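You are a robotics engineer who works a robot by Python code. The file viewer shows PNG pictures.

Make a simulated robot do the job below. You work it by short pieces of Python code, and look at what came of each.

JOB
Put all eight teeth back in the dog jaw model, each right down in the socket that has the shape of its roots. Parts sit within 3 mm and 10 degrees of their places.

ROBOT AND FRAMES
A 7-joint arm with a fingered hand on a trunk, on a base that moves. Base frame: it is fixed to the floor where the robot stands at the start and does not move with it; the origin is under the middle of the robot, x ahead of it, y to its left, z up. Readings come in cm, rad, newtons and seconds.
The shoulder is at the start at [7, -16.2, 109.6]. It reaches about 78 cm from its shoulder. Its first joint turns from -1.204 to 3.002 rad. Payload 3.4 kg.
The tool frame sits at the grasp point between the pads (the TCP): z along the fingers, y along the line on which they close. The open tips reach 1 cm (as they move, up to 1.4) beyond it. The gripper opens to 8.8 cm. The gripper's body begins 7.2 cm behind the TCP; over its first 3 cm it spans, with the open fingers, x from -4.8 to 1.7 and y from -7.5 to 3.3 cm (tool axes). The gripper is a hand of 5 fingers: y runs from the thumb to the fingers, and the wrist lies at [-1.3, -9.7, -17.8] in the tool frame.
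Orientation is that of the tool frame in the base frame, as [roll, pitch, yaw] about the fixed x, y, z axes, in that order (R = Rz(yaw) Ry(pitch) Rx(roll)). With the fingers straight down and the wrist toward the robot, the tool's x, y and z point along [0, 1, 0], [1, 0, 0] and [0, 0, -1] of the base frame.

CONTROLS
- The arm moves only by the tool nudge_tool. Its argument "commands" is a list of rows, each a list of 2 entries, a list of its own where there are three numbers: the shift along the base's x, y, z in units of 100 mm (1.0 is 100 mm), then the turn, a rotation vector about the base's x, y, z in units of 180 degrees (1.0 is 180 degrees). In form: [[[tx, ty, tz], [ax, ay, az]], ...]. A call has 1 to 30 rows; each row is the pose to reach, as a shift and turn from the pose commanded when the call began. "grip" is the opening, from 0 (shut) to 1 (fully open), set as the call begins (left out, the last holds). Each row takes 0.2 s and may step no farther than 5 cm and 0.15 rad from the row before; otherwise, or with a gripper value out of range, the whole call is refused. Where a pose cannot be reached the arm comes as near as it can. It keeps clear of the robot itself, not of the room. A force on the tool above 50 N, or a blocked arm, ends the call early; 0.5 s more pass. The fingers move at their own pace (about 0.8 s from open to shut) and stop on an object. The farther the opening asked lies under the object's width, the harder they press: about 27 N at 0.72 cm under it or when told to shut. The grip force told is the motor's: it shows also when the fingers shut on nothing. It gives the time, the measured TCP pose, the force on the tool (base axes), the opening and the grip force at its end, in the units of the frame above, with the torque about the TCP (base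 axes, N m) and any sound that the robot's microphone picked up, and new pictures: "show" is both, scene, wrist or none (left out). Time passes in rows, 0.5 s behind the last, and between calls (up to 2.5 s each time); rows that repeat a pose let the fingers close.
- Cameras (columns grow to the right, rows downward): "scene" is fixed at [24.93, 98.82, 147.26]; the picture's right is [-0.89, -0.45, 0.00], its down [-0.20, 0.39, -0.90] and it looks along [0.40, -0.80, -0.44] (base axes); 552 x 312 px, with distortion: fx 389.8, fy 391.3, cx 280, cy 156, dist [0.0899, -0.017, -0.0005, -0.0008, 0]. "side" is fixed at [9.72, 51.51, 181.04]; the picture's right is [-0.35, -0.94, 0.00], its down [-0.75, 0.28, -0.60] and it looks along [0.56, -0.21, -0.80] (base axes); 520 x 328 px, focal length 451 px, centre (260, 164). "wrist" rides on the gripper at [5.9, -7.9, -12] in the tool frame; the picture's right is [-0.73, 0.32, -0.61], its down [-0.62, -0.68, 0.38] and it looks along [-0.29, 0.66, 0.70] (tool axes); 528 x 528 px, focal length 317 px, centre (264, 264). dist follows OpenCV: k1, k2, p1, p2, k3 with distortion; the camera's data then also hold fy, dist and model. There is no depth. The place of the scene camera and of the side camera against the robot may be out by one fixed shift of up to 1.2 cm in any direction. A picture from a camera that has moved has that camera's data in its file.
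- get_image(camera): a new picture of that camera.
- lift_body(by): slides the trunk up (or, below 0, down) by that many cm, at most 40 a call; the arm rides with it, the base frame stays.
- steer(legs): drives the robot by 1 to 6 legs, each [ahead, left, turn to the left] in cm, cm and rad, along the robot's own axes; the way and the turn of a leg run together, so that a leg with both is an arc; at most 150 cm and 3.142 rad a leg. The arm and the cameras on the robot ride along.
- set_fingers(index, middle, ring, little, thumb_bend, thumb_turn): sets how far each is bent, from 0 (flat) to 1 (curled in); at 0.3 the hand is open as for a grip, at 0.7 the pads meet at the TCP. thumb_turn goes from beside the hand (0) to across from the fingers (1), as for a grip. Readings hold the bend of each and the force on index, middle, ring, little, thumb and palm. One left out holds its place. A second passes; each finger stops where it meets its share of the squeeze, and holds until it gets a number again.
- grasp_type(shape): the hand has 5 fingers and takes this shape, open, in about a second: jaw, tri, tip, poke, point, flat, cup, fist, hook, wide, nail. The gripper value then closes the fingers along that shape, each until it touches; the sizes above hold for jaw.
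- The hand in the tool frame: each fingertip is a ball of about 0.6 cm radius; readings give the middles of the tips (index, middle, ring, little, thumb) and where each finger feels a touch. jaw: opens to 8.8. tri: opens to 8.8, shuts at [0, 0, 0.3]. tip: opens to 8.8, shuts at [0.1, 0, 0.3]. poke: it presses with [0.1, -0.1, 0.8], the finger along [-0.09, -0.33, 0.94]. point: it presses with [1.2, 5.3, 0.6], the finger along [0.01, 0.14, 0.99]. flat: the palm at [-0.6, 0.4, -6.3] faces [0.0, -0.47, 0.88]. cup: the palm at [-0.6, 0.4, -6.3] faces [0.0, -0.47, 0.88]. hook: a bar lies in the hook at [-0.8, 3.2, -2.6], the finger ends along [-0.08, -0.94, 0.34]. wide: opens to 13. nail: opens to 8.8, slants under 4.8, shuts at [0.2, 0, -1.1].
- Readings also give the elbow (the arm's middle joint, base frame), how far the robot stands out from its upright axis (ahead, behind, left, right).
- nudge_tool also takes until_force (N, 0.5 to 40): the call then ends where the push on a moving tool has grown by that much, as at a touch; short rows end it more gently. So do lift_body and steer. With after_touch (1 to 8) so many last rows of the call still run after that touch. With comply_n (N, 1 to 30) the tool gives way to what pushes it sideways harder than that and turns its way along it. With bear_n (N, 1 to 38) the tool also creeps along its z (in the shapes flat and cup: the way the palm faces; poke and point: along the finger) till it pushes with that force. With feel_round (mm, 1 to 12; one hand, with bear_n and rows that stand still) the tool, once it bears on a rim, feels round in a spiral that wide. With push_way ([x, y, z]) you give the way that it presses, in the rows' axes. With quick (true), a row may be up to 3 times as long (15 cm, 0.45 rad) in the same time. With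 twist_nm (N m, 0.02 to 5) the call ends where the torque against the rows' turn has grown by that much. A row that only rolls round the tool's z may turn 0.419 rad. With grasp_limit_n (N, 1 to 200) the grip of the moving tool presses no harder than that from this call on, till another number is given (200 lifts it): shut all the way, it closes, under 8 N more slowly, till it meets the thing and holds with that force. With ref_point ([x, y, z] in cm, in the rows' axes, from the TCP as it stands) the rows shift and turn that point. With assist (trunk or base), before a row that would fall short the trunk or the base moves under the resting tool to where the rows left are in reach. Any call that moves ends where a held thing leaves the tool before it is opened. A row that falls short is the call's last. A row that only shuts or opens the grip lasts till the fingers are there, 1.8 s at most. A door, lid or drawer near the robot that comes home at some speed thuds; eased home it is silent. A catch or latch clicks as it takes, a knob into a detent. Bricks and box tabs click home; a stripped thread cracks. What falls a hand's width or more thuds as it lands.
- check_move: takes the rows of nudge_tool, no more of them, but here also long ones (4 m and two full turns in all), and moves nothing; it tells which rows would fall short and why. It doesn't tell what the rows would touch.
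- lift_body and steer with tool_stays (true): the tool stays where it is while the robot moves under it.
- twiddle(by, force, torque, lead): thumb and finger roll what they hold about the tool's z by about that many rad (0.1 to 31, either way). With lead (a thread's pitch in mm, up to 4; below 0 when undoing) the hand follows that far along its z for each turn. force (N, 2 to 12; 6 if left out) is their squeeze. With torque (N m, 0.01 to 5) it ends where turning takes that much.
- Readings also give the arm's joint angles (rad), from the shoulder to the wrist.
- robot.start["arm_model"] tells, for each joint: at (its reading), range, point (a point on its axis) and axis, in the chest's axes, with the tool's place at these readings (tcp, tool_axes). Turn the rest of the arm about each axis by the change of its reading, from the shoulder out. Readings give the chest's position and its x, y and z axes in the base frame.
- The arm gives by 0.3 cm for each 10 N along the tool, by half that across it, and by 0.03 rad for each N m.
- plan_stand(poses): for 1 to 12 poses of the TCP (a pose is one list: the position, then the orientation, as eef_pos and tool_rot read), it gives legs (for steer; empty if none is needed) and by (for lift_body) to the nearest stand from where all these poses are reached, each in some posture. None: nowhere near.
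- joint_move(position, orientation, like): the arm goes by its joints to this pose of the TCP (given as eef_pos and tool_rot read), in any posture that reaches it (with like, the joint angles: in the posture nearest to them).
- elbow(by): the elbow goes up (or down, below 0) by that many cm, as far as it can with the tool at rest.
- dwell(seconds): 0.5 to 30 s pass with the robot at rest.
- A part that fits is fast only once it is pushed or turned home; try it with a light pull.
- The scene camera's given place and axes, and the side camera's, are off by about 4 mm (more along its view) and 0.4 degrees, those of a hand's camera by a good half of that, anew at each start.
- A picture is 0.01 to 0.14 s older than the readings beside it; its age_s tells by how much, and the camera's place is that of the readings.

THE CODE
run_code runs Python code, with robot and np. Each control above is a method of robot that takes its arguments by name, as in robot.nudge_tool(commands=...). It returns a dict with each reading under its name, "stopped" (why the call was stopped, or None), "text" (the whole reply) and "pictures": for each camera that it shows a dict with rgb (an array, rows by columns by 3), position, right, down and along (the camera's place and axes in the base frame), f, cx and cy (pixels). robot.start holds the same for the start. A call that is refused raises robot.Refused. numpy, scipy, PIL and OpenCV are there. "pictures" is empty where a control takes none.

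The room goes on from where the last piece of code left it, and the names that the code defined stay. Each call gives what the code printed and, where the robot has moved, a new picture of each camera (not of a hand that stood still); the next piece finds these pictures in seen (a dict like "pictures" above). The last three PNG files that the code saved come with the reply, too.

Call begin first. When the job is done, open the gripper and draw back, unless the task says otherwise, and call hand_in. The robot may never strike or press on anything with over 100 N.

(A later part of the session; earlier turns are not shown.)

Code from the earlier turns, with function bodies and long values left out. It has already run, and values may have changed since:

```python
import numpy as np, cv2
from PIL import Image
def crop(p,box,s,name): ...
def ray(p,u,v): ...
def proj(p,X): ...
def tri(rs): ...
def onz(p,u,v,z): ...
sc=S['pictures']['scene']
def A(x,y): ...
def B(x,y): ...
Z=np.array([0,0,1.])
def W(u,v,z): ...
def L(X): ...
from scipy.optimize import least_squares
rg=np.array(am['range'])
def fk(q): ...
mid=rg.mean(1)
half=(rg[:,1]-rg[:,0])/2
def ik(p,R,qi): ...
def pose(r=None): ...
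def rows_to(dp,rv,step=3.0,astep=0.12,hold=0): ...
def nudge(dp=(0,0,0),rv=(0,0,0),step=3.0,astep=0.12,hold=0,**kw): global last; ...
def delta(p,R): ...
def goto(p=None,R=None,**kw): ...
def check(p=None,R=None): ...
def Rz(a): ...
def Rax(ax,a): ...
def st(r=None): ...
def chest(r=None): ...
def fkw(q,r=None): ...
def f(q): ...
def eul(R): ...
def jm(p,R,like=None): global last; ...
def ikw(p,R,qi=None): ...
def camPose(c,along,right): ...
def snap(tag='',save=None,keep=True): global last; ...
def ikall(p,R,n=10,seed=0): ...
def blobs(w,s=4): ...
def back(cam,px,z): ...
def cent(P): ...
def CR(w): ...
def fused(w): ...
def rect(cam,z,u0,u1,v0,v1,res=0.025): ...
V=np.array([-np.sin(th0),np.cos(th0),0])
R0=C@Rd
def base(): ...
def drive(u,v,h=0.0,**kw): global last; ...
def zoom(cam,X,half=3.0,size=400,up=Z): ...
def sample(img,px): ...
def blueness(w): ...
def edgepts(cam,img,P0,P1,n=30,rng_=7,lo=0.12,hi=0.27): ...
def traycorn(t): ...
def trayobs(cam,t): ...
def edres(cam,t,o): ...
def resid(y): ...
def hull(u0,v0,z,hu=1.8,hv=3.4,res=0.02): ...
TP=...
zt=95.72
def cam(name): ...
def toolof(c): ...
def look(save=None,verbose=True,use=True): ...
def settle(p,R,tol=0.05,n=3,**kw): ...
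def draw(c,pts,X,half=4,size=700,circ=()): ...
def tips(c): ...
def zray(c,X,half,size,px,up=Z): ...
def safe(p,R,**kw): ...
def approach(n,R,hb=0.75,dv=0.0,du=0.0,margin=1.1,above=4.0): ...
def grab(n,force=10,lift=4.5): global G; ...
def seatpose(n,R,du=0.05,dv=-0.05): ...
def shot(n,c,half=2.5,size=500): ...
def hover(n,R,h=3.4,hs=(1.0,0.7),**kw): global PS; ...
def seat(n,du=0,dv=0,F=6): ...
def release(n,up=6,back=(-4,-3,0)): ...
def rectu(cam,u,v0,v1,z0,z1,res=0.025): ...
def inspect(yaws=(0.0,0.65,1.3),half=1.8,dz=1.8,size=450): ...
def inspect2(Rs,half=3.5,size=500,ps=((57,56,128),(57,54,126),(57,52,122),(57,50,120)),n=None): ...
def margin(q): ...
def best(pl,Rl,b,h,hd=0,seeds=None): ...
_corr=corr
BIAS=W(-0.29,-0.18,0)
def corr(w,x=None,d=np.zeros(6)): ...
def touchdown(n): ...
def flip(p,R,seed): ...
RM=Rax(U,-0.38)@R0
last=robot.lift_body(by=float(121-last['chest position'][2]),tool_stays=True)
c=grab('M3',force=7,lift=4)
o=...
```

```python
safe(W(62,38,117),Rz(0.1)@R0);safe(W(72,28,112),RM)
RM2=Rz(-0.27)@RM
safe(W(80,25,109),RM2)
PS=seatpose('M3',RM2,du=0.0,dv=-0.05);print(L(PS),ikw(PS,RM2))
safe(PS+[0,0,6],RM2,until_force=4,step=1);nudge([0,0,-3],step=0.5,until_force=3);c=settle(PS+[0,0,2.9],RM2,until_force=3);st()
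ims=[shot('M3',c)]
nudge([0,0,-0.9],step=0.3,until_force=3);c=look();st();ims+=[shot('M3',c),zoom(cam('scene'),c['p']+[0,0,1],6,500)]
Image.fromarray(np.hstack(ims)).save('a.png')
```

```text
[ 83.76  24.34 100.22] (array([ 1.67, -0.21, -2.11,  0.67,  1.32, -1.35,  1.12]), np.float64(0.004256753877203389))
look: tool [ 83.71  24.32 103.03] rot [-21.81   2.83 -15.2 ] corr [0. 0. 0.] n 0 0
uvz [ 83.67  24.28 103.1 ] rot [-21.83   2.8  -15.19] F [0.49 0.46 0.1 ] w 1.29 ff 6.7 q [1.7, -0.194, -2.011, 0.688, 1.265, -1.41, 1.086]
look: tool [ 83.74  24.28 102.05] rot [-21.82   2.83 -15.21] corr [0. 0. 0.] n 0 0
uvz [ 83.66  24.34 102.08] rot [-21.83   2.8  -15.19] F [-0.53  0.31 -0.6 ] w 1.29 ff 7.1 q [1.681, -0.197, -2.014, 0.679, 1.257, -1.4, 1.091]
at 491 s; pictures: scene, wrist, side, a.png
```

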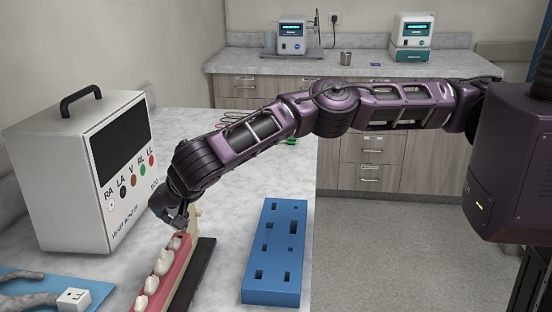

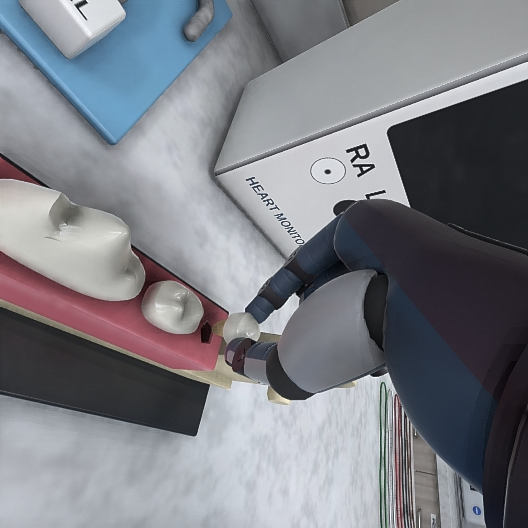

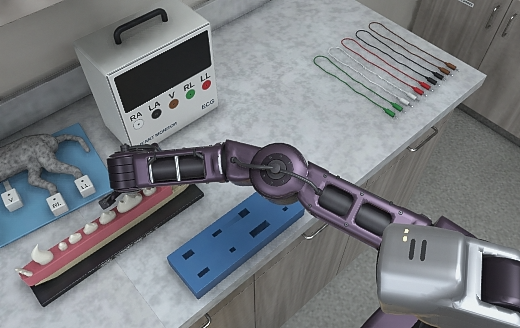

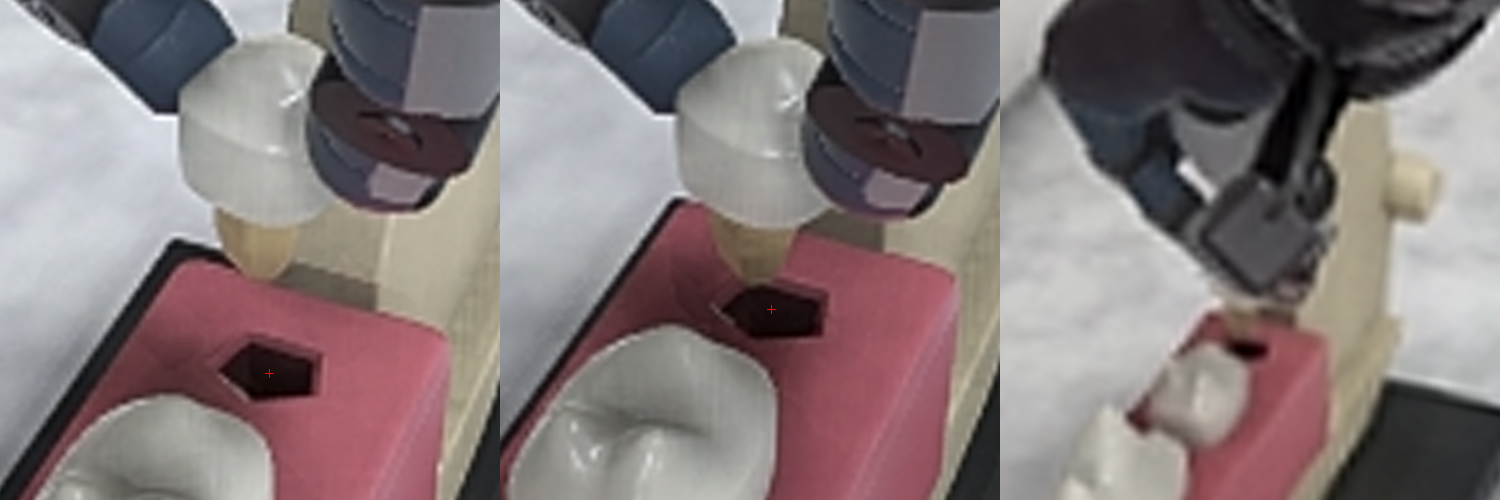

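```python
nudge(W(-0.1,0,0),hold=1);ims=[]
for dz in(0.55,0.4,0.35):
    nudge([0,0,-dz],step=0.15,until_force=3);st();c=look();ims.append(draw(c,[],c['p']-[0,0,1.4],1.6,500))
    if last['stopped']:break
print(L(PS-c['p']),last['finger forces']);Image.fromarray(np.hstack(ims)).save('a.png')
```

```text
uvz [ 83.7   24.47 101.65] rot [-21.83   2.8  -15.19] F [-0.21  0.29 -0.6 ] w 1.29 ff 7.4 q [1.674, -0.194, -2.016, 0.689, 1.248, -1.396, 1.103]
look: tool [ 83.75  24.42 101.63] rot [-21.8    2.78 -15.16] corr [0. 0. 0.] n 0 0
uvz [ 83.67  24.41 101.2 ] rot [-21.84   2.7  -15.22] F [-0.37  0.14  0.6 ] w 1.33 ff 7.3 q [1.663, -0.197, -2.018, 0.682, 1.243, -1.393, 1.105]
look: tool [ 83.68  24.43 101.19] rot [-21.81   2.79 -15.16] corr [0. 0. 0.] n 0 0
STOP: stopped in row 3: the force on the tool changed by as much as was asked; the commanded pose now lies on the row's line, as far along as the tool got
uvz [ 83.66  24.33 101.17] rot [-21.83   2.8  -15.19] F [-0.23  0.52  2.7 ] w 1.37 ff 6.6 q [1.662, -0.197, -2.016, 0.682, 1.241, -1.393, 1.105]
look: tool [ 83.62  24.36 101.13] rot [-21.82   2.75 -15.17] corr [0. 0. 0.] n 0 0
[ 0.14 -0.02 -0.91] [6.2, 0.0, 0.0, 0.0, 6.3, 0.1]
at 495 s; pictures: scene, wrist, side, a.png
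```

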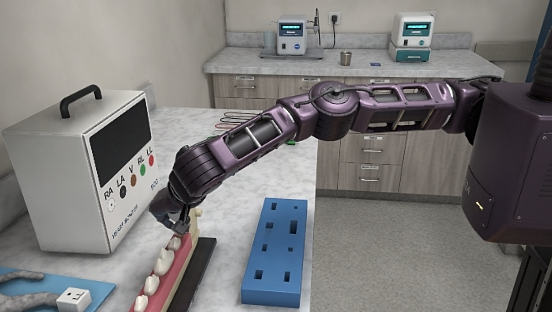

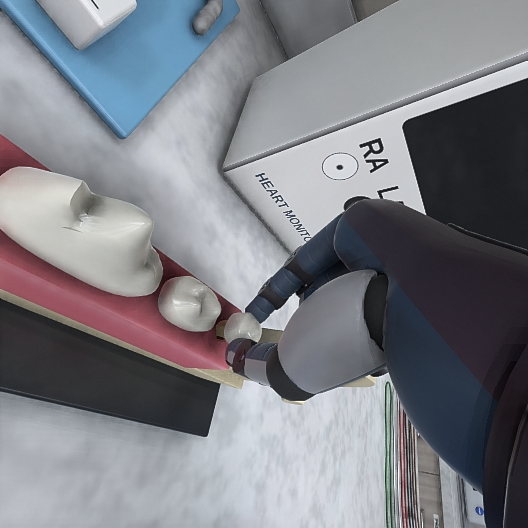

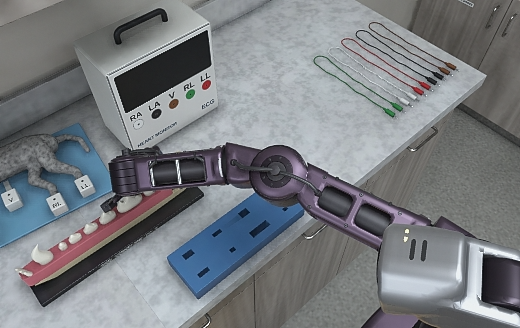

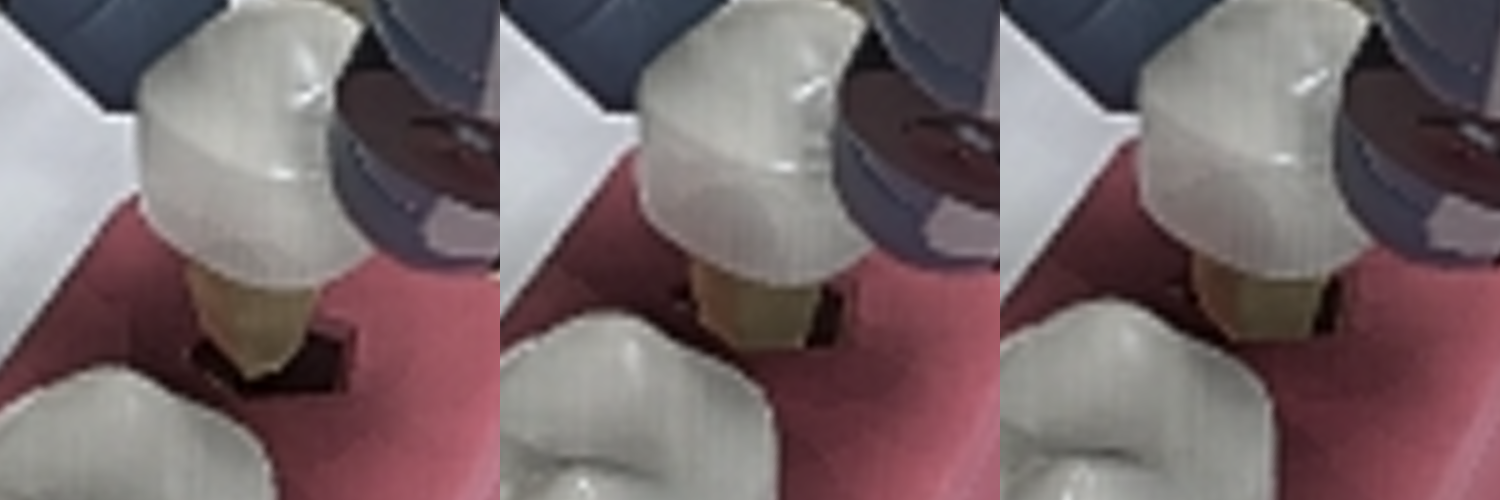

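```python
nudge([0,0,0.2]);nudge(W(-0.06,-0.12,0),hold=3);st();c=look();ims=[draw(c,[],c['p']-[0,0,1.4],1.6,500)]
for dz in(0.4,0.35):
    nudge([0,0,-dz],step=0.1,until_force=3);last=robot.dwell(seconds=1) if False else last;st();c=look();ims.append(draw(c,[],c['p']-[0,0,1.4],1.6,500))
    if last['stopped']:break
print(L(PS-c['p']),last['finger forces']);print(L(robot.dwell(seconds=1)['force']));Image.fromarray(np.hstack(ims)).save('a.png')
```

```text
uvz [ 83.59  24.19 101.29] rot [-21.84   2.7  -15.22] F [0.41 0.81 0.2 ] w 1.37 ff 7.5 q [1.669, -0.185, -2.014, 0.703, 1.239, -1.396, 1.115]
look: tool [ 83.61  24.25 101.31] rot [-21.78   2.79 -15.22] corr [0. 0. 0.] n 0 0
STOP: stopped in row 4: the force on the tool changed by as much as was asked; the commanded pose now lies on the row's line, as far along as the tool got
uvz [ 83.53  24.26 101.15] rot [-21.72   2.79 -15.19] F [-0.99  0.48  1.7 ] w 1.37 ff 7.0 q [1.665, -0.185, -2.012, 0.702, 1.236, -1.395, 1.114]
look: tool [ 83.57  24.26 101.19] rot [-21.75   2.8  -15.19] corr [0. 0. 0.] n 0 0
[ 0.19  0.08 -0.97] [5.9, 0.0, 0.1, 0.1, 6.2, 0.1]
[0.52 0.23 1.4 ]
at 499 s; pictures: scene, wrist, side, a.png
```

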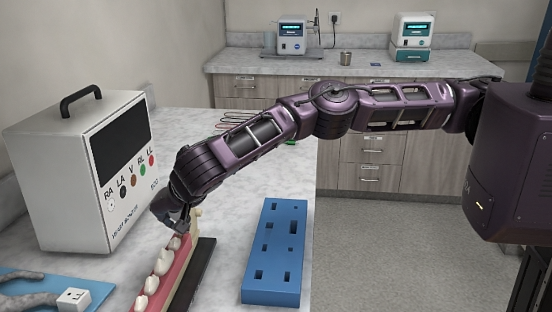

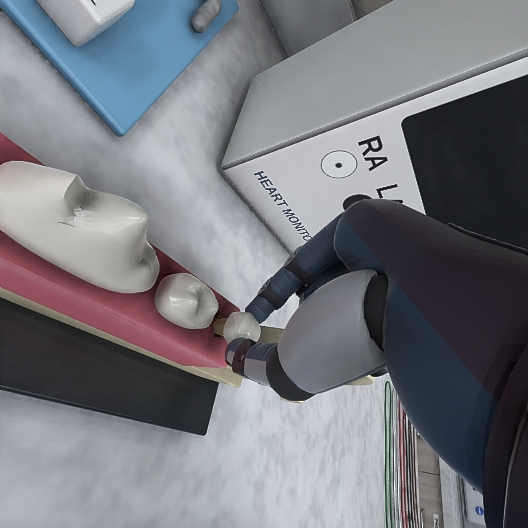

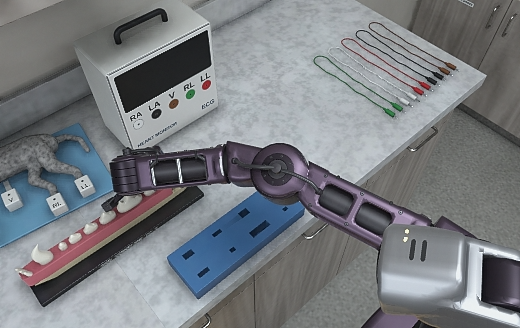

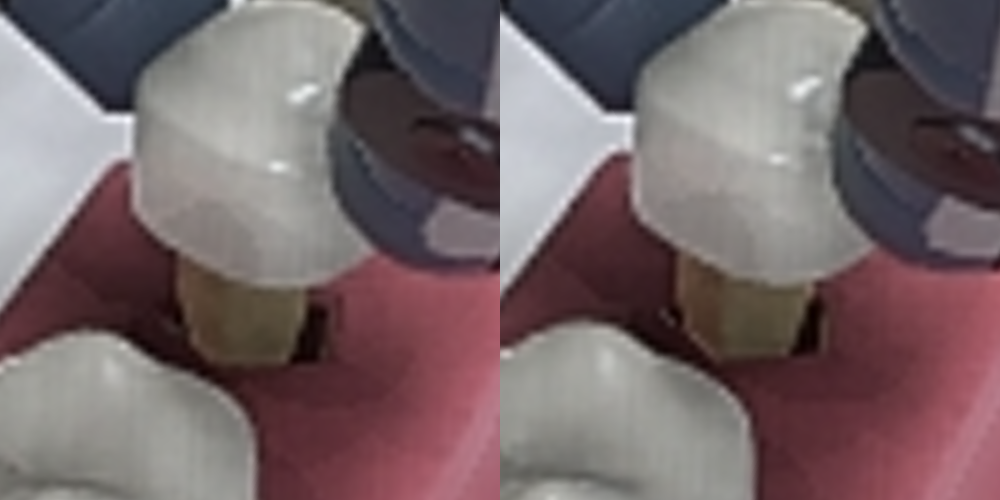

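```python
nudge([0,0,1.8],step=0.3,until_force=4);st();c=look()
Image.fromarray(draw(c,[],c['p']-[0,0,1.4],2,600)).save('a.png')
nudge(W(-0.5,1.0,4),step=1,until_force=4);safe(W(72,30,112),RM)
axT=-(G['R'].T@Z)   # root direction in the tool frame
print(axT,L(sc['position']))
S0=L(sc['position']);al=L(sc['along'])
for b,hd,h in[((25,34),0.5,135),((25,34),0.9,135),((25,34),0.9,145)]:
  for dist in(16,22):
    pl=S0+dist*al;Rb=Rz(hd);pb=Rb.T@(pl-[b[0],b[1],h]);ab=Rb.T@(-al)
    def f(q):
        p,R,_=fk(q);return np.r_[p-pb,30*(R@axT-ab),0.3*((q-mid)/half)**3]
    s=least_squares(f,np.array([2,0,-1.8,1,1,-0.5,1.3]),bounds=(rg[:,0],rg[:,1]));print(b,hd,h,dist,pl,s.x,np.linalg.norm(s.fun[:6]).round(2))
```

```text
uvz [ 83.61  24.31 103.04] rot [-21.83   2.8  -15.19] F [ 0.49 -0.4   0.6 ] w 1.37 ff 6.6 q [1.696, -0.182, -1.991, 0.71, 1.243, -1.421, 1.096]
look: tool [ 83.63  24.29 102.94] rot [-21.8    2.8  -15.17] corr [0. 0. 0.] n 0 0
[ 0.37 -0.    0.93] [ 58.15  83.7  147.26]
(25, 34) 0.5 135 16 [ 59.63  69.38 140.27] [ 1.52  0.51 -1.29  1.78  2.14 -0.53  2.5 ] 0.0
(25, 34) 0.5 135 22 [ 60.19  64.01 137.65] [ 1.43  0.69 -1.26  1.94  2.14 -0.53  2.45] 0.0
(25, 34) 0.9 135 16 [ 59.63  69.38 140.27] [ 1.44  1.09 -1.21  2.03  2.26 -0.48  2.54] 0.0
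(25, 34) 0.9 135 22 [ 60.19  64.01 137.65] [ 1.08  1.24 -0.89  2.16  2.26 -0.54  2.47] 0.0
(25, 34) 0.9 145 16 [ 59.63  69.38 140.27] [ 0.91  1.03 -0.91  2.02  2.12 -0.5   2.38] 0.0
(25, 34) 0.9 145 22 [ 60.19  64.01 137.65] [ 0.48  1.08 -0.5   2.12  2.11 -0.62  2.29] 0.0
at 504 s; pictures: scene, wrist, side, a.png
```

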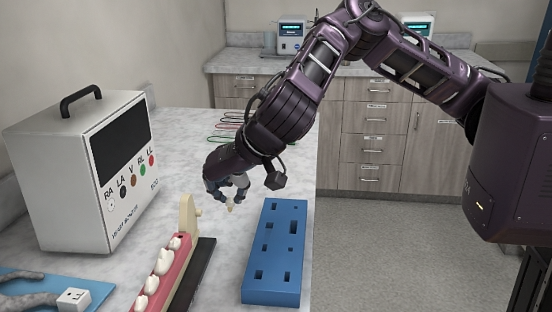

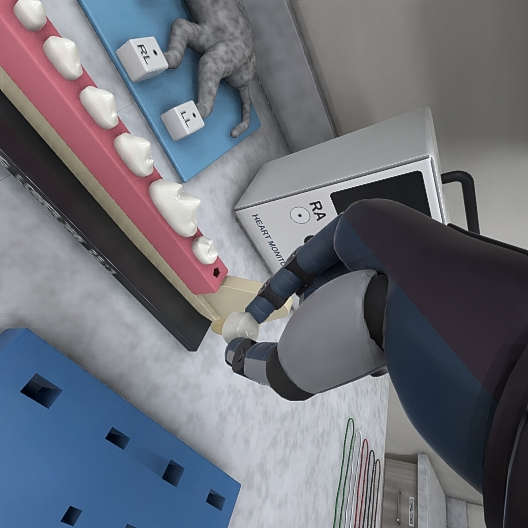

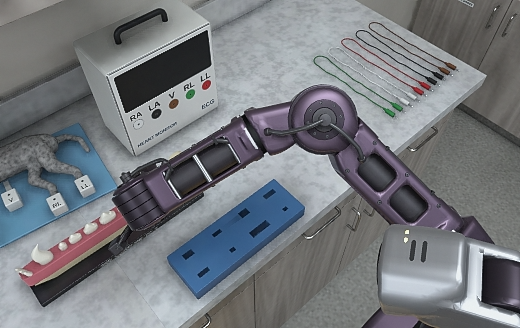

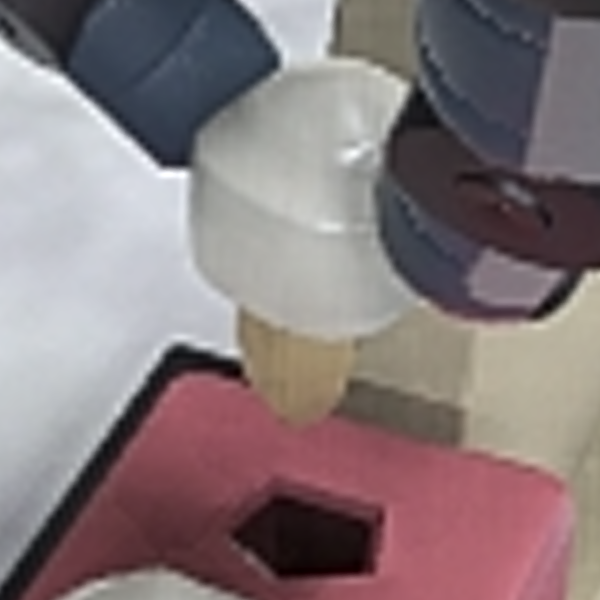

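```python
safe(W(66,26,115),Rz(0.2)@R0)
last=robot.lift_body(by=float(135-last['chest position'][2]));print(last['stopped'])
drive(25,33.5,0.5);st()
def aim(dist,off=(0,0,0),dirv=None):
    cp,cR=chest();pw=sc['position']+dist*sc['along']+W(*off);d=sc['position']-pw;d/=np.linalg.norm(d)
    if dirv is not None:d=dirv
    qc=np.array(last['joint angles'])
    def f(q):
        p,R,_=fkw(q);return np.r_[p-pw,30*(R@axT-d),0.3*((q-mid)/half)**3,0.05*(q-qc)]
    s=least_squares(f,np.clip(qc,rg[:,0]+.01,rg[:,1]-.01),bounds=(rg[:,0],rg[:,1]));p,R,pts=fkw(s.x);print(s.x,[L(x) for x in pts[3:6]],L(p));return p,R,s.x
p,R,q=aim(20,(1.5,0,0));print(check(p,R)[:300])
```

```text
None
base [25.12 33.5 ] 0.5049
uvz [ 64.46  58.64 128.82] rot [ 0.13  0.15 40.17] F [-0.25  0.2   0.7 ] w 1.37 ff 7.0 q [2.26, 0.36, -1.95, 1.976, 1.466, -1.101, 1.468]
[ 1.52  0.63 -1.31  1.85  2.04 -0.55  2.38] [array([ 70.  ,  21.51, 134.51]), array([ 71.56,  29.96, 136.52]), array([ 68.89,  47.02, 140.62])] [ 61.5   65.8  138.53]
every row is in reach
fingertips at the last pose, as now bent (base frame): [[34.1, 84.0, 137.8], [37.7, 80.0, 136.8], [37.2, 78.7, 136.3], [36.9, 77.7, 136.0], [34.3, 82.9, 139.7]]
at 510 s; pictures: scene, wrist, side
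```

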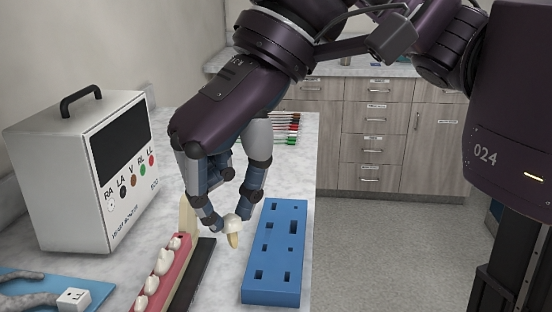

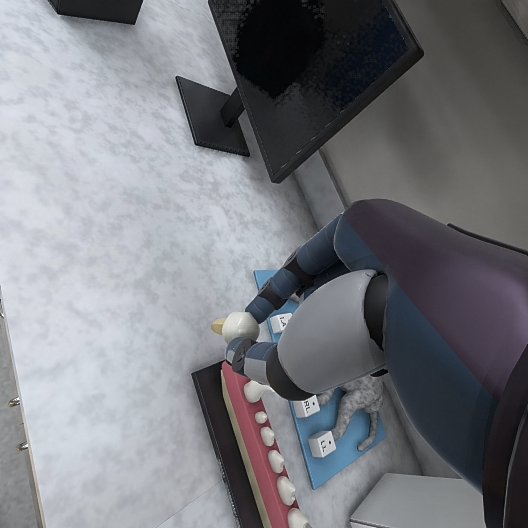

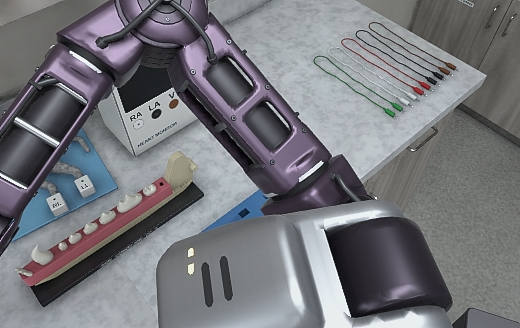

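```python
goto(p,R,step=2,astep=0.1,hold=1);st()
def endon(name='a.png'):
    p,R=pose();s1=dict(cam('scene'));s1['rgb']=np.mean([s1['rgb']]+[cam('scene')['rgb'] for k in range(3)],0).astype(np.uint8)
    front=R@np.cross([0,1,0],axT);X=p+R@(axT*1.2)
    im=zoom(s1,X,2.2,900,up=front);Image.fromarray(im).save(name)
    a=X-s1['position'];a/=np.linalg.norm(a);print('tool y is to the',"right" if np.cross(a,front)@R[:,1]>0 else "left");return s1
s1=endon()
```

```text
uvz [ 61.32  65.86 138.72] rot [ 67.87  88.78 -25.29] F [-0.59 -0.42  0.2 ] w 1.46 ff 3.2 q [1.752, 0.642, -1.616, 1.854, 2.429, -0.374, 2.098]
tool y is to the left
at 516 s; pictures: scene, wrist, side, a.png
```

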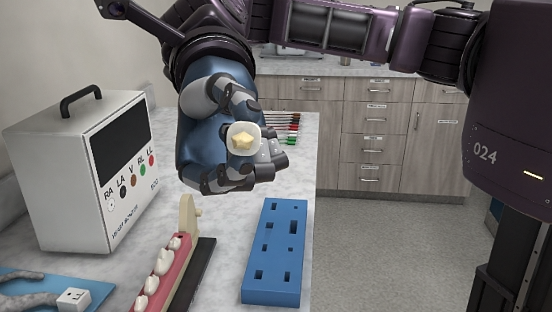

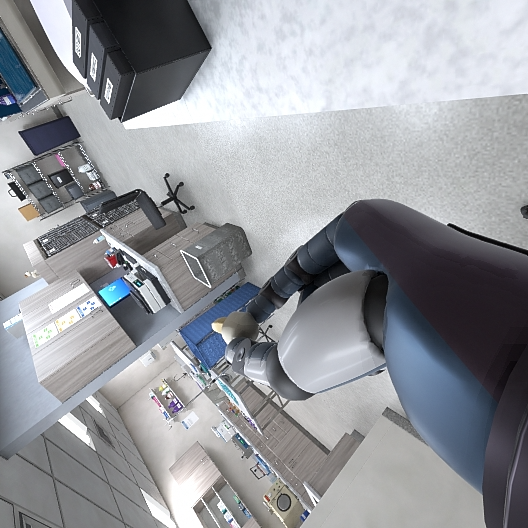

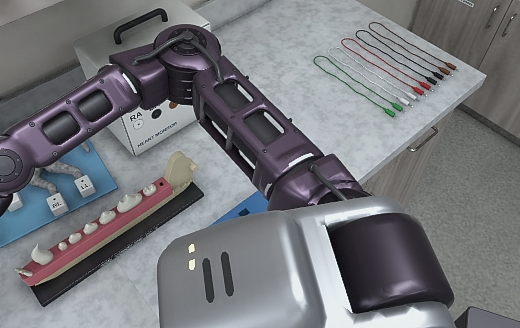

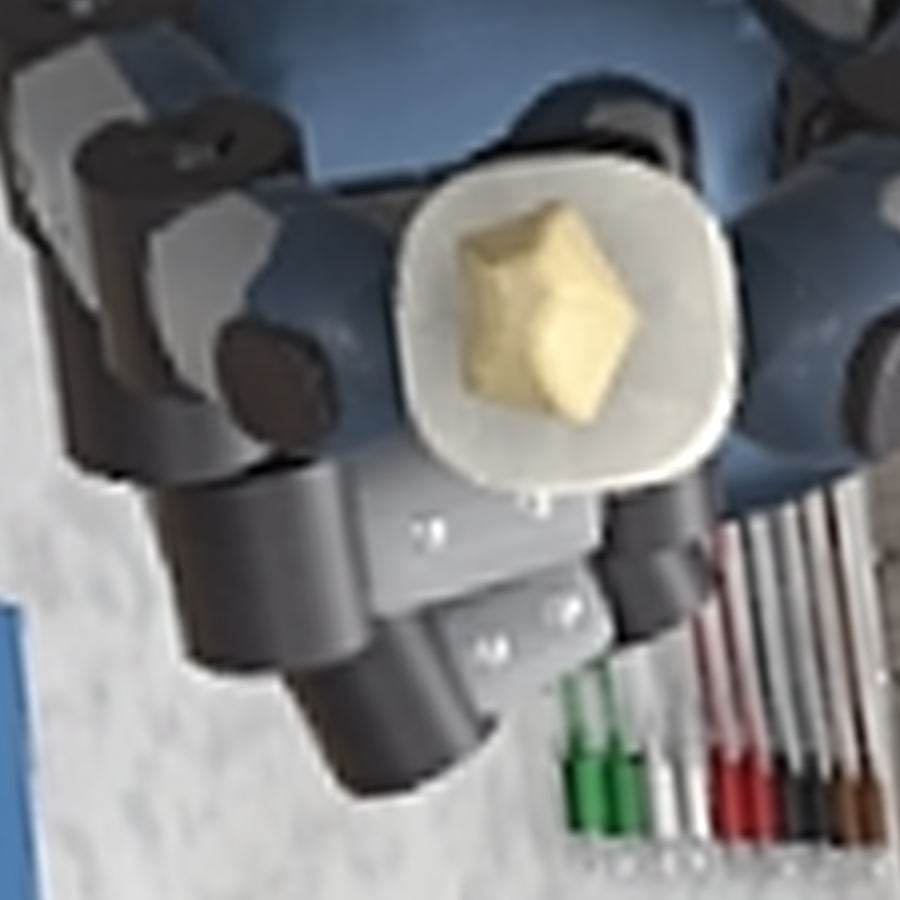

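```python
print(last['finger forces'])
safe(W(65,57,127),Rz(0.7)@R0,step=2,astep=0.1);st();print(last['finger forces'])
drive(25,30,0.0);drive(19,23,0.0);st()
safe(W(64,22,116),Rz(0.1)@R0)
last=robot.lift_body(by=float(121-last['chest position'][2]),tool_stays=True);print(last['stopped']);st()
pg=G['p']+W(-0.02,-0.1,0);safe(pg+[0,0,8],RM);safe(pg+[0,0,3],RM,hold=1);c=settle(pg+[0,0,3],RM);ims=[zoom(c,c['p']-[0,0,2],2.5,500)]
nudge([0,0,-1.1],step=0.25,until_force=3);c=look();ims+=[zoom(c,c['p']-[0,0,2],2.5,500),zoom(cam('scene'),c['p']-[0,0,1.5],2.5,500)];st()
print(L(pg-c['p']));Image.fromarray(np.hstack(ims)).save('a.png')
```

```text
[1.9, 0.0, 0.1, 0.1, 1.5, 0.1]
uvz [ 65.11  57.08 126.9 ] rot [-0.04 -0.05 40.17] F [ 0.28 -0.96 -0.5 ] w 1.47 ff 2.8 q [2.225, 0.412, -1.972, 2.044, 1.386, -1.096, 1.506]
[1.8, 0.0, 0.0, 0.0, 1.6, 0.0]
base [24.83 30.14] -0.006099999999999994
base [19.08 22.95] -0.010099999999999998
uvz [ 65.81  24.04 126.83] rot [-0.01  0.09 11.06] F [-0.05 -0.41  0.1 ] w 1.28 ff 3.3 q [2.225, 0.41, -1.972, 2.044, 1.386, -1.096, 1.504]
None
uvz [ 63.78  21.83 116.1 ] rot [-0.12  0.09  5.62] F [0.12 0.6  0.4 ] w 1.3 ff 3.3 q [2.318, 0.464, -1.943, 2.094, 1.485, -1.183, 1.543]
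look: tool [62.55 21.57 99.67] rot [-21.46  -0.11  -0.21] corr [-0.01 -0.17 -0.06] n 0 58
look: tool [62.6  21.52 98.65] rot [-21.42  -0.08  -0.25] corr [ 0.05 -0.15 -0.01] n 0 63
uvz [62.63 21.61 98.62] rot [-21.37  -0.16  -0.18] F [-0.57 -0.1   0.1 ] w 1.16 ff 3.0 q [2.093, -0.017, -2.295, 2.073, 1.223, -1.283, 1.988]
[-0.04  0.06 -1.95]
at 536 s; pictures: scene, wrist, side, a.png
```

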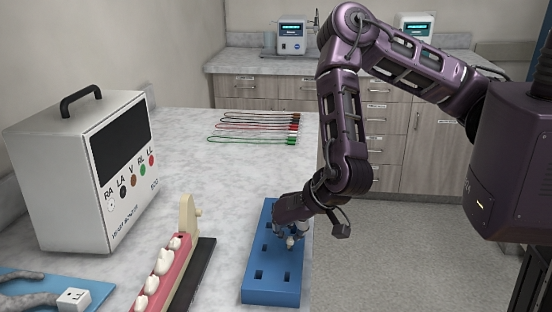

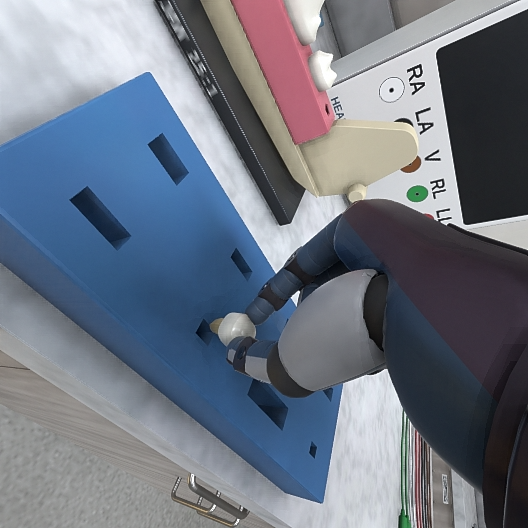

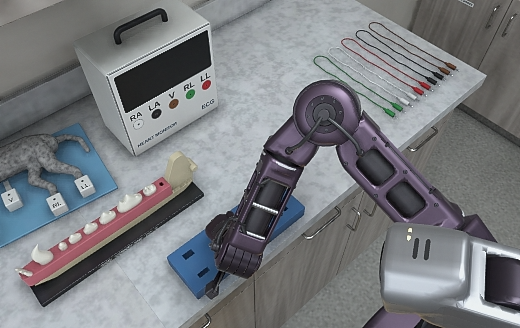

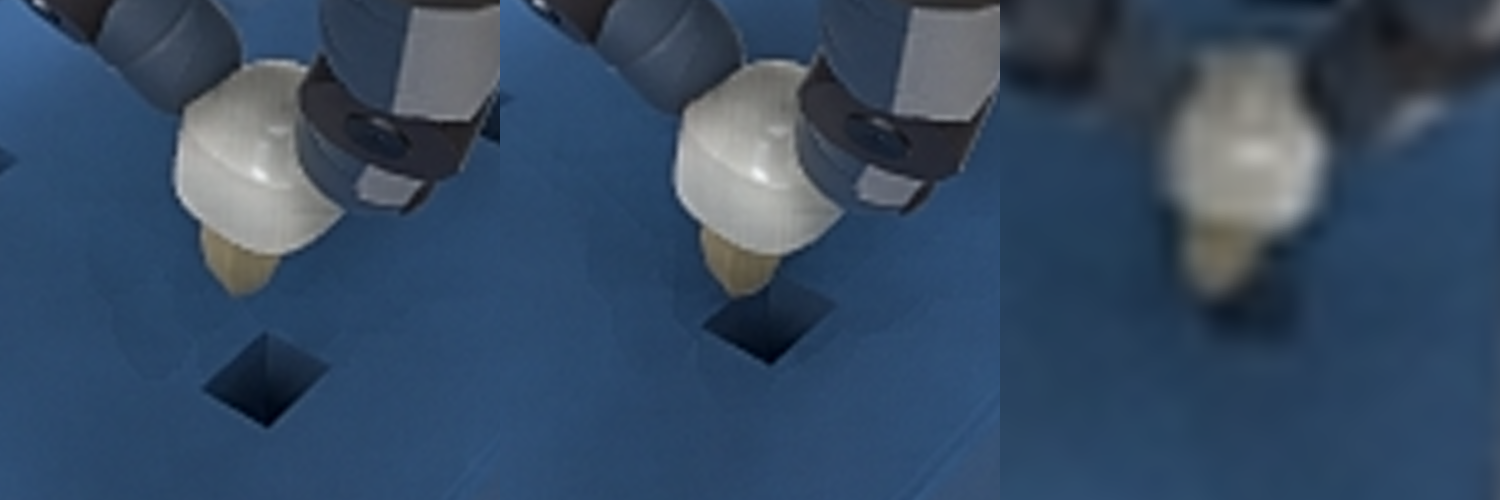

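```python
print(robot.check_move(commands=rows_to(np.zeros(3),V*0.11))['text'][:120])
nudge(W(-0.02,0,0),V*0.11,astep=0.03,hold=1);c=look();ims=[zoom(c,c['p']-[0,0,2],2.5,500)]
for dz in(0.45,0.5):
    nudge([0,0,-dz],step=0.15,until_force=2.5);c=look();ims+=[zoom(c,c['p']-[0,0,2],2.5,500)];st()
    if last['stopped']:break
Image.fromarray(np.hstack(ims)).save('a.png')
```

```text
every row is in reach
fingertips at the last pose, as now bent (base frame): [[51.7, 42.7, 98.2], [50.7, 43.3, 103.1], [
look: tool [62.58 21.65 98.62] rot [-21.37   6.02   1.29] corr [-0.04 -0.09 -0.03] n 0 71
look: tool [62.52 21.6  98.15] rot [-21.48   6.     1.23] corr [ 0.1  -0.16 -0.05] n 0 57
uvz [62.42 21.71 98.23] rot [-21.49   6.02   1.27] F [ 0.84 -0.32 -0.3 ] w 1.16 ff 3.0 q [2.072, 0.016, -2.278, 2.014, 1.311, -1.234, 1.841]
look: tool [62.5  21.57 97.68] rot [-21.37   6.03   1.22] corr [-0.01 -0.17  0.01] n 0 50
uvz [62.51 21.78 97.71] rot [-21.37   6.02   1.28] F [0.01 0.32 0.  ] w 1.16 ff 2.6 q [2.059, 0.012, -2.283, 2.012, 1.299, -1.232, 1.852]
at 539 s; pictures: scene, wrist, side, a.png
```

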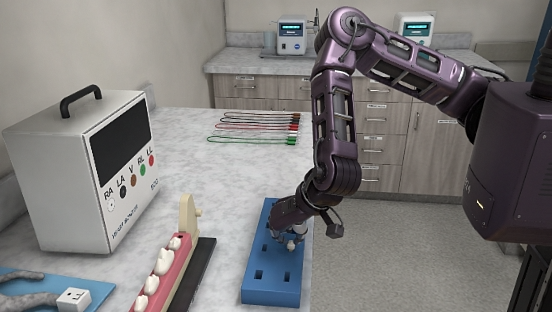

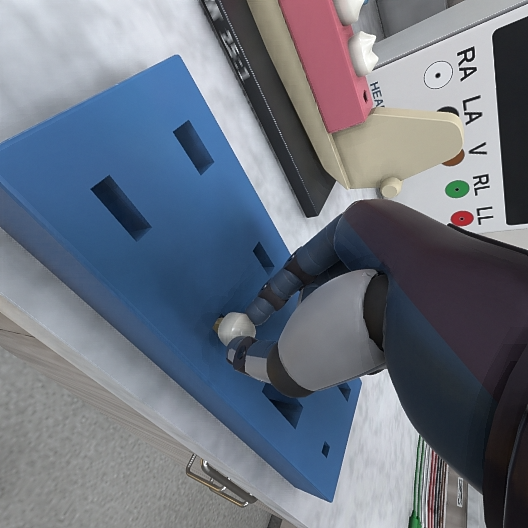

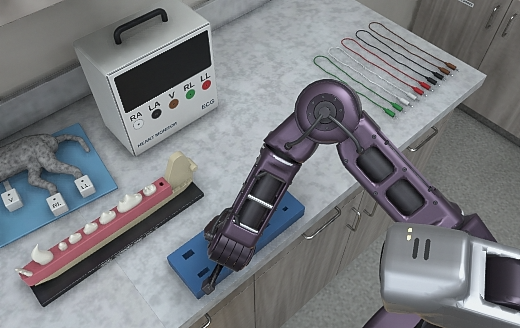

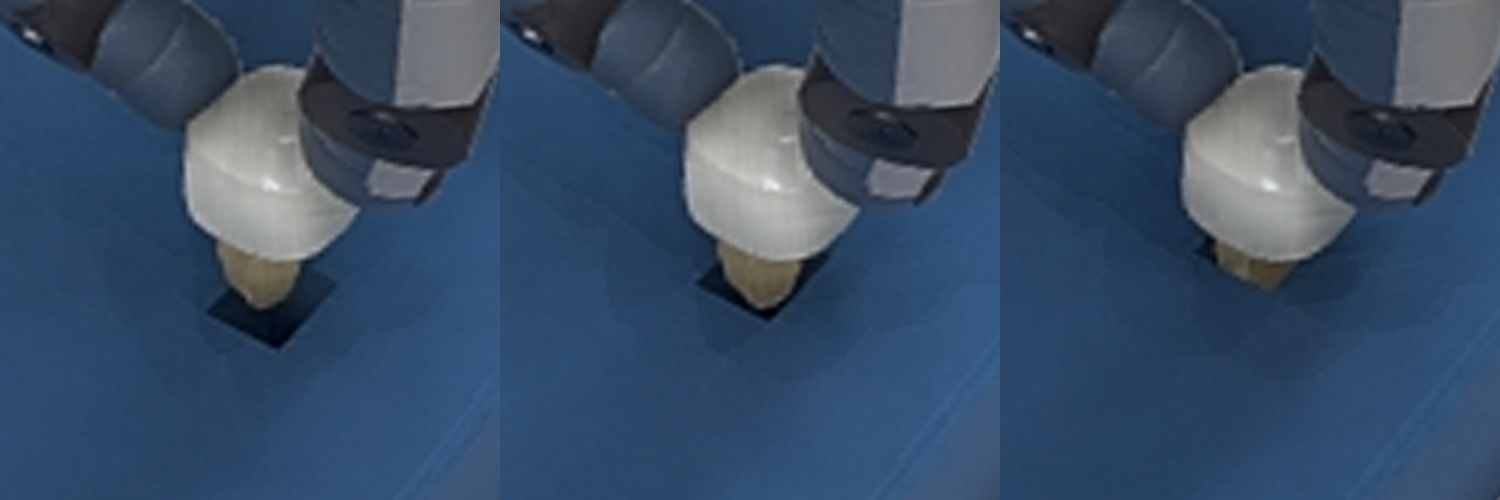

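```python
nudge(W(0,-0.05,-1.1),step=0.1,until_force=2.5);st();c=look();ims=[zoom(c,c['p']-[0,0,1],2.5,500)]
nudge(grip=0.32,hold=4);nudge([0,0,4],step=1,hold=1);c=look();ims.append(draw(c,[W(*TP['M3'],zt+.7)],W(*TP['M3'],96.3),2.5,500))
safe(W(62,18,104),R0,hold=1);c=look();ims.append(cv2.resize(rect(c,zt+0.7,60.42,64.42,19.43,23.43,0.008),(500,500)))
Image.fromarray(np.hstack(ims)).save('a.png')
Rq=Rz(np.pi/2)@RM
for sd_ in ([1.8,0.5,-2,1.8,-2,1.1,-2.7],[1.3,0.8,-1.6,2.0,-1.6,0.8,2.7],[1.5,0.5,-2,1.8,1.2,-0.8,0.3]):
    print(ikw(W(62.4,21.4,96.8),Rq,np.array(sd_)),ikw(W(62.4,21.4,106),Rq,np.array(sd_)))
print(last['joint angles'],check(W(62.4,21.4,106),Rq)[:300])
```

```text
STOP: stopped in row 10: the force on the tool changed by as much as was asked; the commanded pose now lies on the row's line, as far along as the tool got
uvz [62.58 21.65 97.2 ] rot [-21.37   6.02   1.28] F [1.16 0.53 2.7 ] w 0.97 ff 4.9 q [2.044, 0.009, -2.292, 2.007, 1.283, -1.232, 1.862]
look: tool [62.58 21.57 97.07] rot [-21.39   6.03   1.27] corr [ 0.04 -0.14 -0.07] n 0 61
look: tool [ 62.53  21.52 100.99] rot [-21.42   6.     1.23] corr [ 0.   -0.15 -0.06] n 0 61
look: tool [ 61.98  18.   103.88] rot [ 0.04 -0.11  0.15] corr [ 0.04 -0.06  0.06] n 0 59
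(array([ 1.93,  0.59, -2.32,  2.16, -2.34,  0.34, -2.77]), np.float64(0.0019262010345879477)) (array([ 2.4 ,  0.42, -2.57,  2.19, -1.91,  0.05, -2.87]), np.float64(0.03431906250355583))
(array([ 1.06,  0.75, -1.23,  2.16, -2.05,  1.03,  2.79]), np.float64(0.0034530947512092123)) (array([ 1.54,  0.78, -1.46,  2.19, -1.77,  0.96,  2.91]), np.float64(0.003911147526747335))
(array([ 1.32,  0.78, -1.55,  2.16,  1.1 , -0.84, -0.23]), np.float64(0.0009903469963252276)) (array([ 1.65,  0.79, -1.6 ,  2.19,  1.39, -0.86, -0.21]), np.float64(0.0010815227615371006))
[2.197, 0.44, -2.244, 2.328, 1.045, -1.105, 2.014] every row is in reach
fingertips at the last pose, as now bent (base frame): [[50.4, 43.9, 105.7], [50.3, 41.5, 110.0], [51.4, 41.5, 111.0], [52.0, 41.7, 111.9], [51.8, 40.1, 105.7]]
at 546 s; pictures: scene, wrist, side, a.png
```

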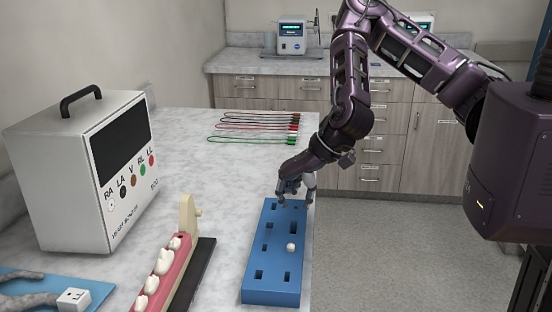

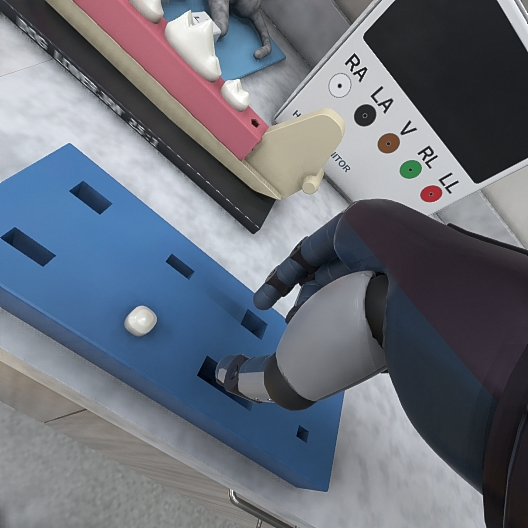

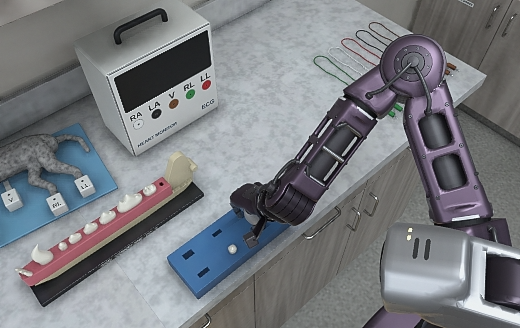

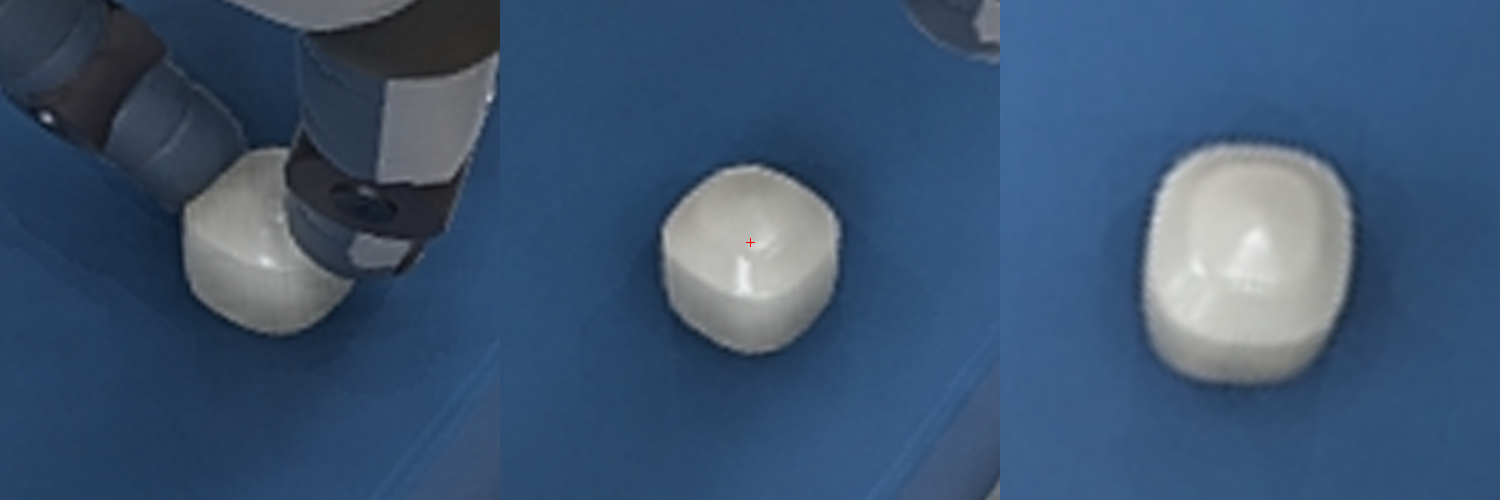

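```python
def corr(w,x=None,d=np.zeros(6)):
    c=_corr(w,x,d);y=L(w['R'][:,1])
    if y[1]>0.8:c['position']=c['position']+W(-0.22,0.0,0)
    elif y[0]<0:c['position']=c['position']+BIAS
    return c
safe(W(62.4,21.4,106),Rq,hold=1);st()
c=approach('M3',Rq,hb=0.95,margin=1.2)
if not last['stopped']:c=touchdown('M3')
Image.fromarray(np.hstack([draw(c,[W(*TP['M3'],zt+.7)],c['p'],3,700),zoom(cam('scene'),c['p'],5,700)])).save('a.png')
```

```text
uvz [ 62.46  21.4  105.99] rot [-16.86 -17.19  88.62] F [-0.4   0.36  0.4 ] w 2.8 ff 0.2 q [2.178, 0.639, -2.246, 2.192, 1.457, -0.38, -0.084]
look: tool [ 62.18  21.6  100.91] rot [-16.73 -17.14  89.1 ] corr [ 0.01 -0.06 -0.06] n 0 35
look: tool [62.24 21.43 96.93] rot [-17.36 -17.24  88.59] corr [ 0.04 -0.02  0.02] n 0 24
uvz [62.35 21.53 97.07] rot [-17.31 -17.2   88.59] F [ 0.55  0.33 -0.5 ] w 2.8 ff 0.1 q [1.803, 0.668, -2.142, 2.162, 0.956, -0.469, 0.15]
[0.0, 0.0, 0.1, 0.0, 0.1, 0.1]
STOP: stopped in row 5: the force on the tool changed by as much as was asked; the commanded pose now lies on the row's line, as far along as the tool got
look: tool [62.33 21.44 96.61] rot [-17.42 -17.12  88.62] corr [ 0.02 -0.03 -0.03] n 0 22
[0.1, 0.1, 0.1, 0.0, 0.1, 0.0] pinch centre [62.47 21.38 96.38]
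look: tool [62.21 21.38 96.77] rot [-17.4  -17.12  88.61] corr [ 0.07 -0.06  0.01] n 0 22
at 557 s; pictures: scene, wrist, side, a.png
```

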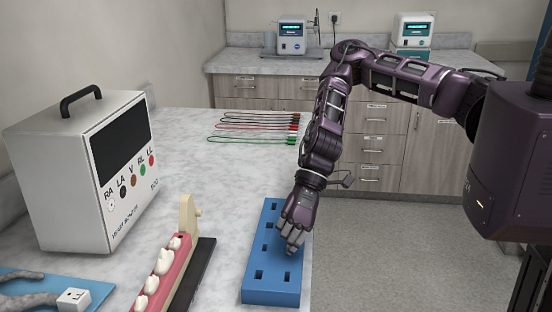

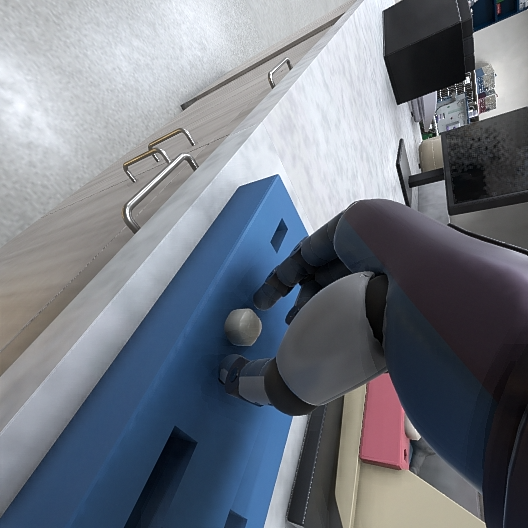

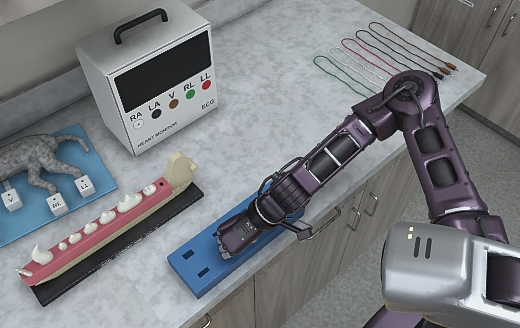

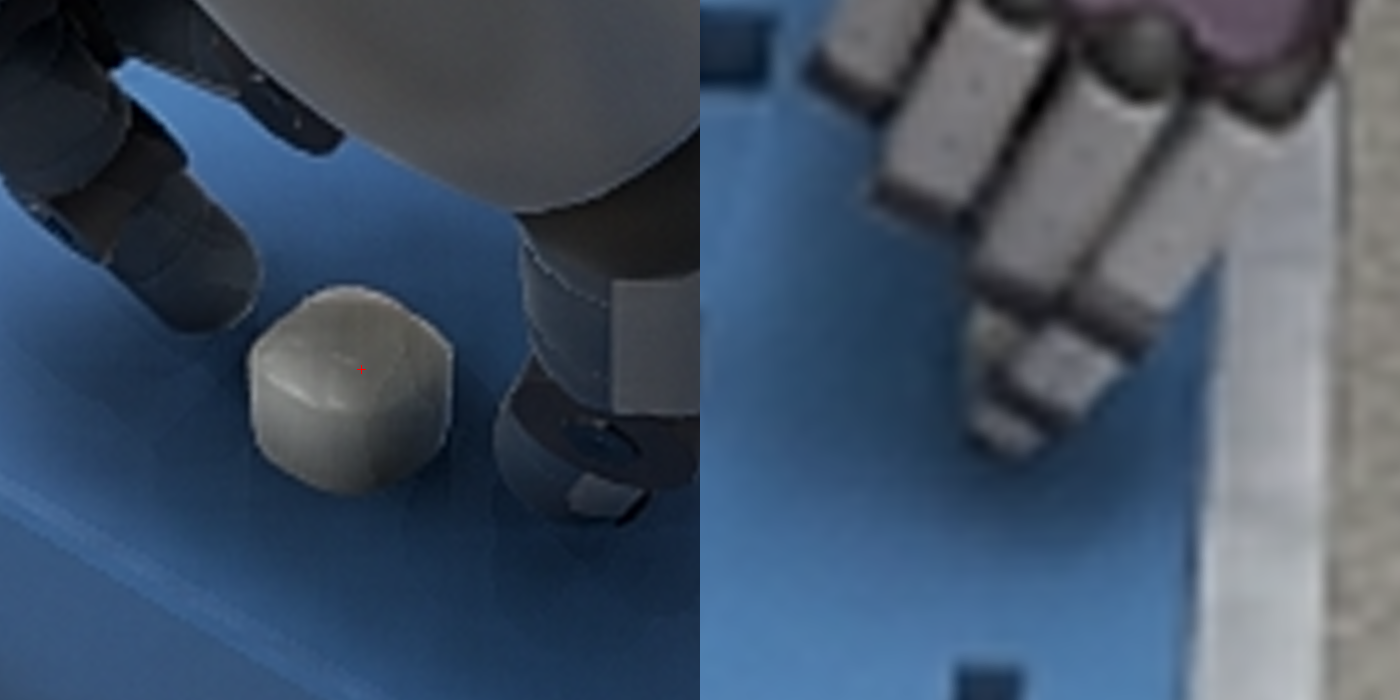

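```python
nudge(W(0,0.14,-0.04),hold=1);st()
c=grab('M3',force=6,lift=4)
Image.fromarray(zoom(c,c['p']-[0,0,1.6],1.8,600)).save('b.png')
```

```text
uvz [62.42 21.67 96.78] rot [-17.39 -17.12  88.62] F [-0.12  0.26  0.6 ] w 3.08 ff 0.0 q [1.794, 0.667, -2.138, 2.159, 0.946, -0.473, 0.155]
uvz [62.4  21.71 96.81] rot [-17.31 -17.2   88.59] F [-0.22  2.54  1.5 ] w 1.03 ff 5.7 q [1.794, 0.667, -2.138, 2.161, 0.948, -0.473, 0.155]
[6.6, 0.0, 0.1, 0.0, 4.6, 0.1] [0.14, 1.08, 0.33] [0.08, -1.31, 0.21]
look: tool [62.24 21.57 96.74] rot [-17.34 -17.17  88.58] corr [ 0.04 -0.05 -0.03] n 0 23
tooth base in tool [ 0.22 -0.14  1.01]
uvz [62.52 21.63 97.69] rot [-17.39 -17.12  88.62] F [ 0.01  0.32 -0.2 ] w 0.96 ff 6.0 q [1.827, 0.665, -2.14, 2.166, 0.986, -0.473, 0.143]
look: tool [62.27 21.54 97.7 ] rot [-17.36 -17.17  88.6 ] corr [0.01 0.01 0.02] n 0 27
uvz [ 62.48  21.76 100.84] rot [-17.39 -17.12  88.62] F [-0.35 -0.08  0.2 ] w 0.96 ff 6.0 q [1.936, 0.663, -2.154, 2.187, 1.124, -0.463, 0.091]
look: tool [ 62.27  21.62 100.73] rot [-17.36 -17.13  88.63] corr [ 0.03 -0.06 -0.04] n 0 37
[5.0, 0.0, 0.1, 0.1, 4.7, 0.0]
at 563 s; pictures: scene, wrist, side, a.png, b.png
```

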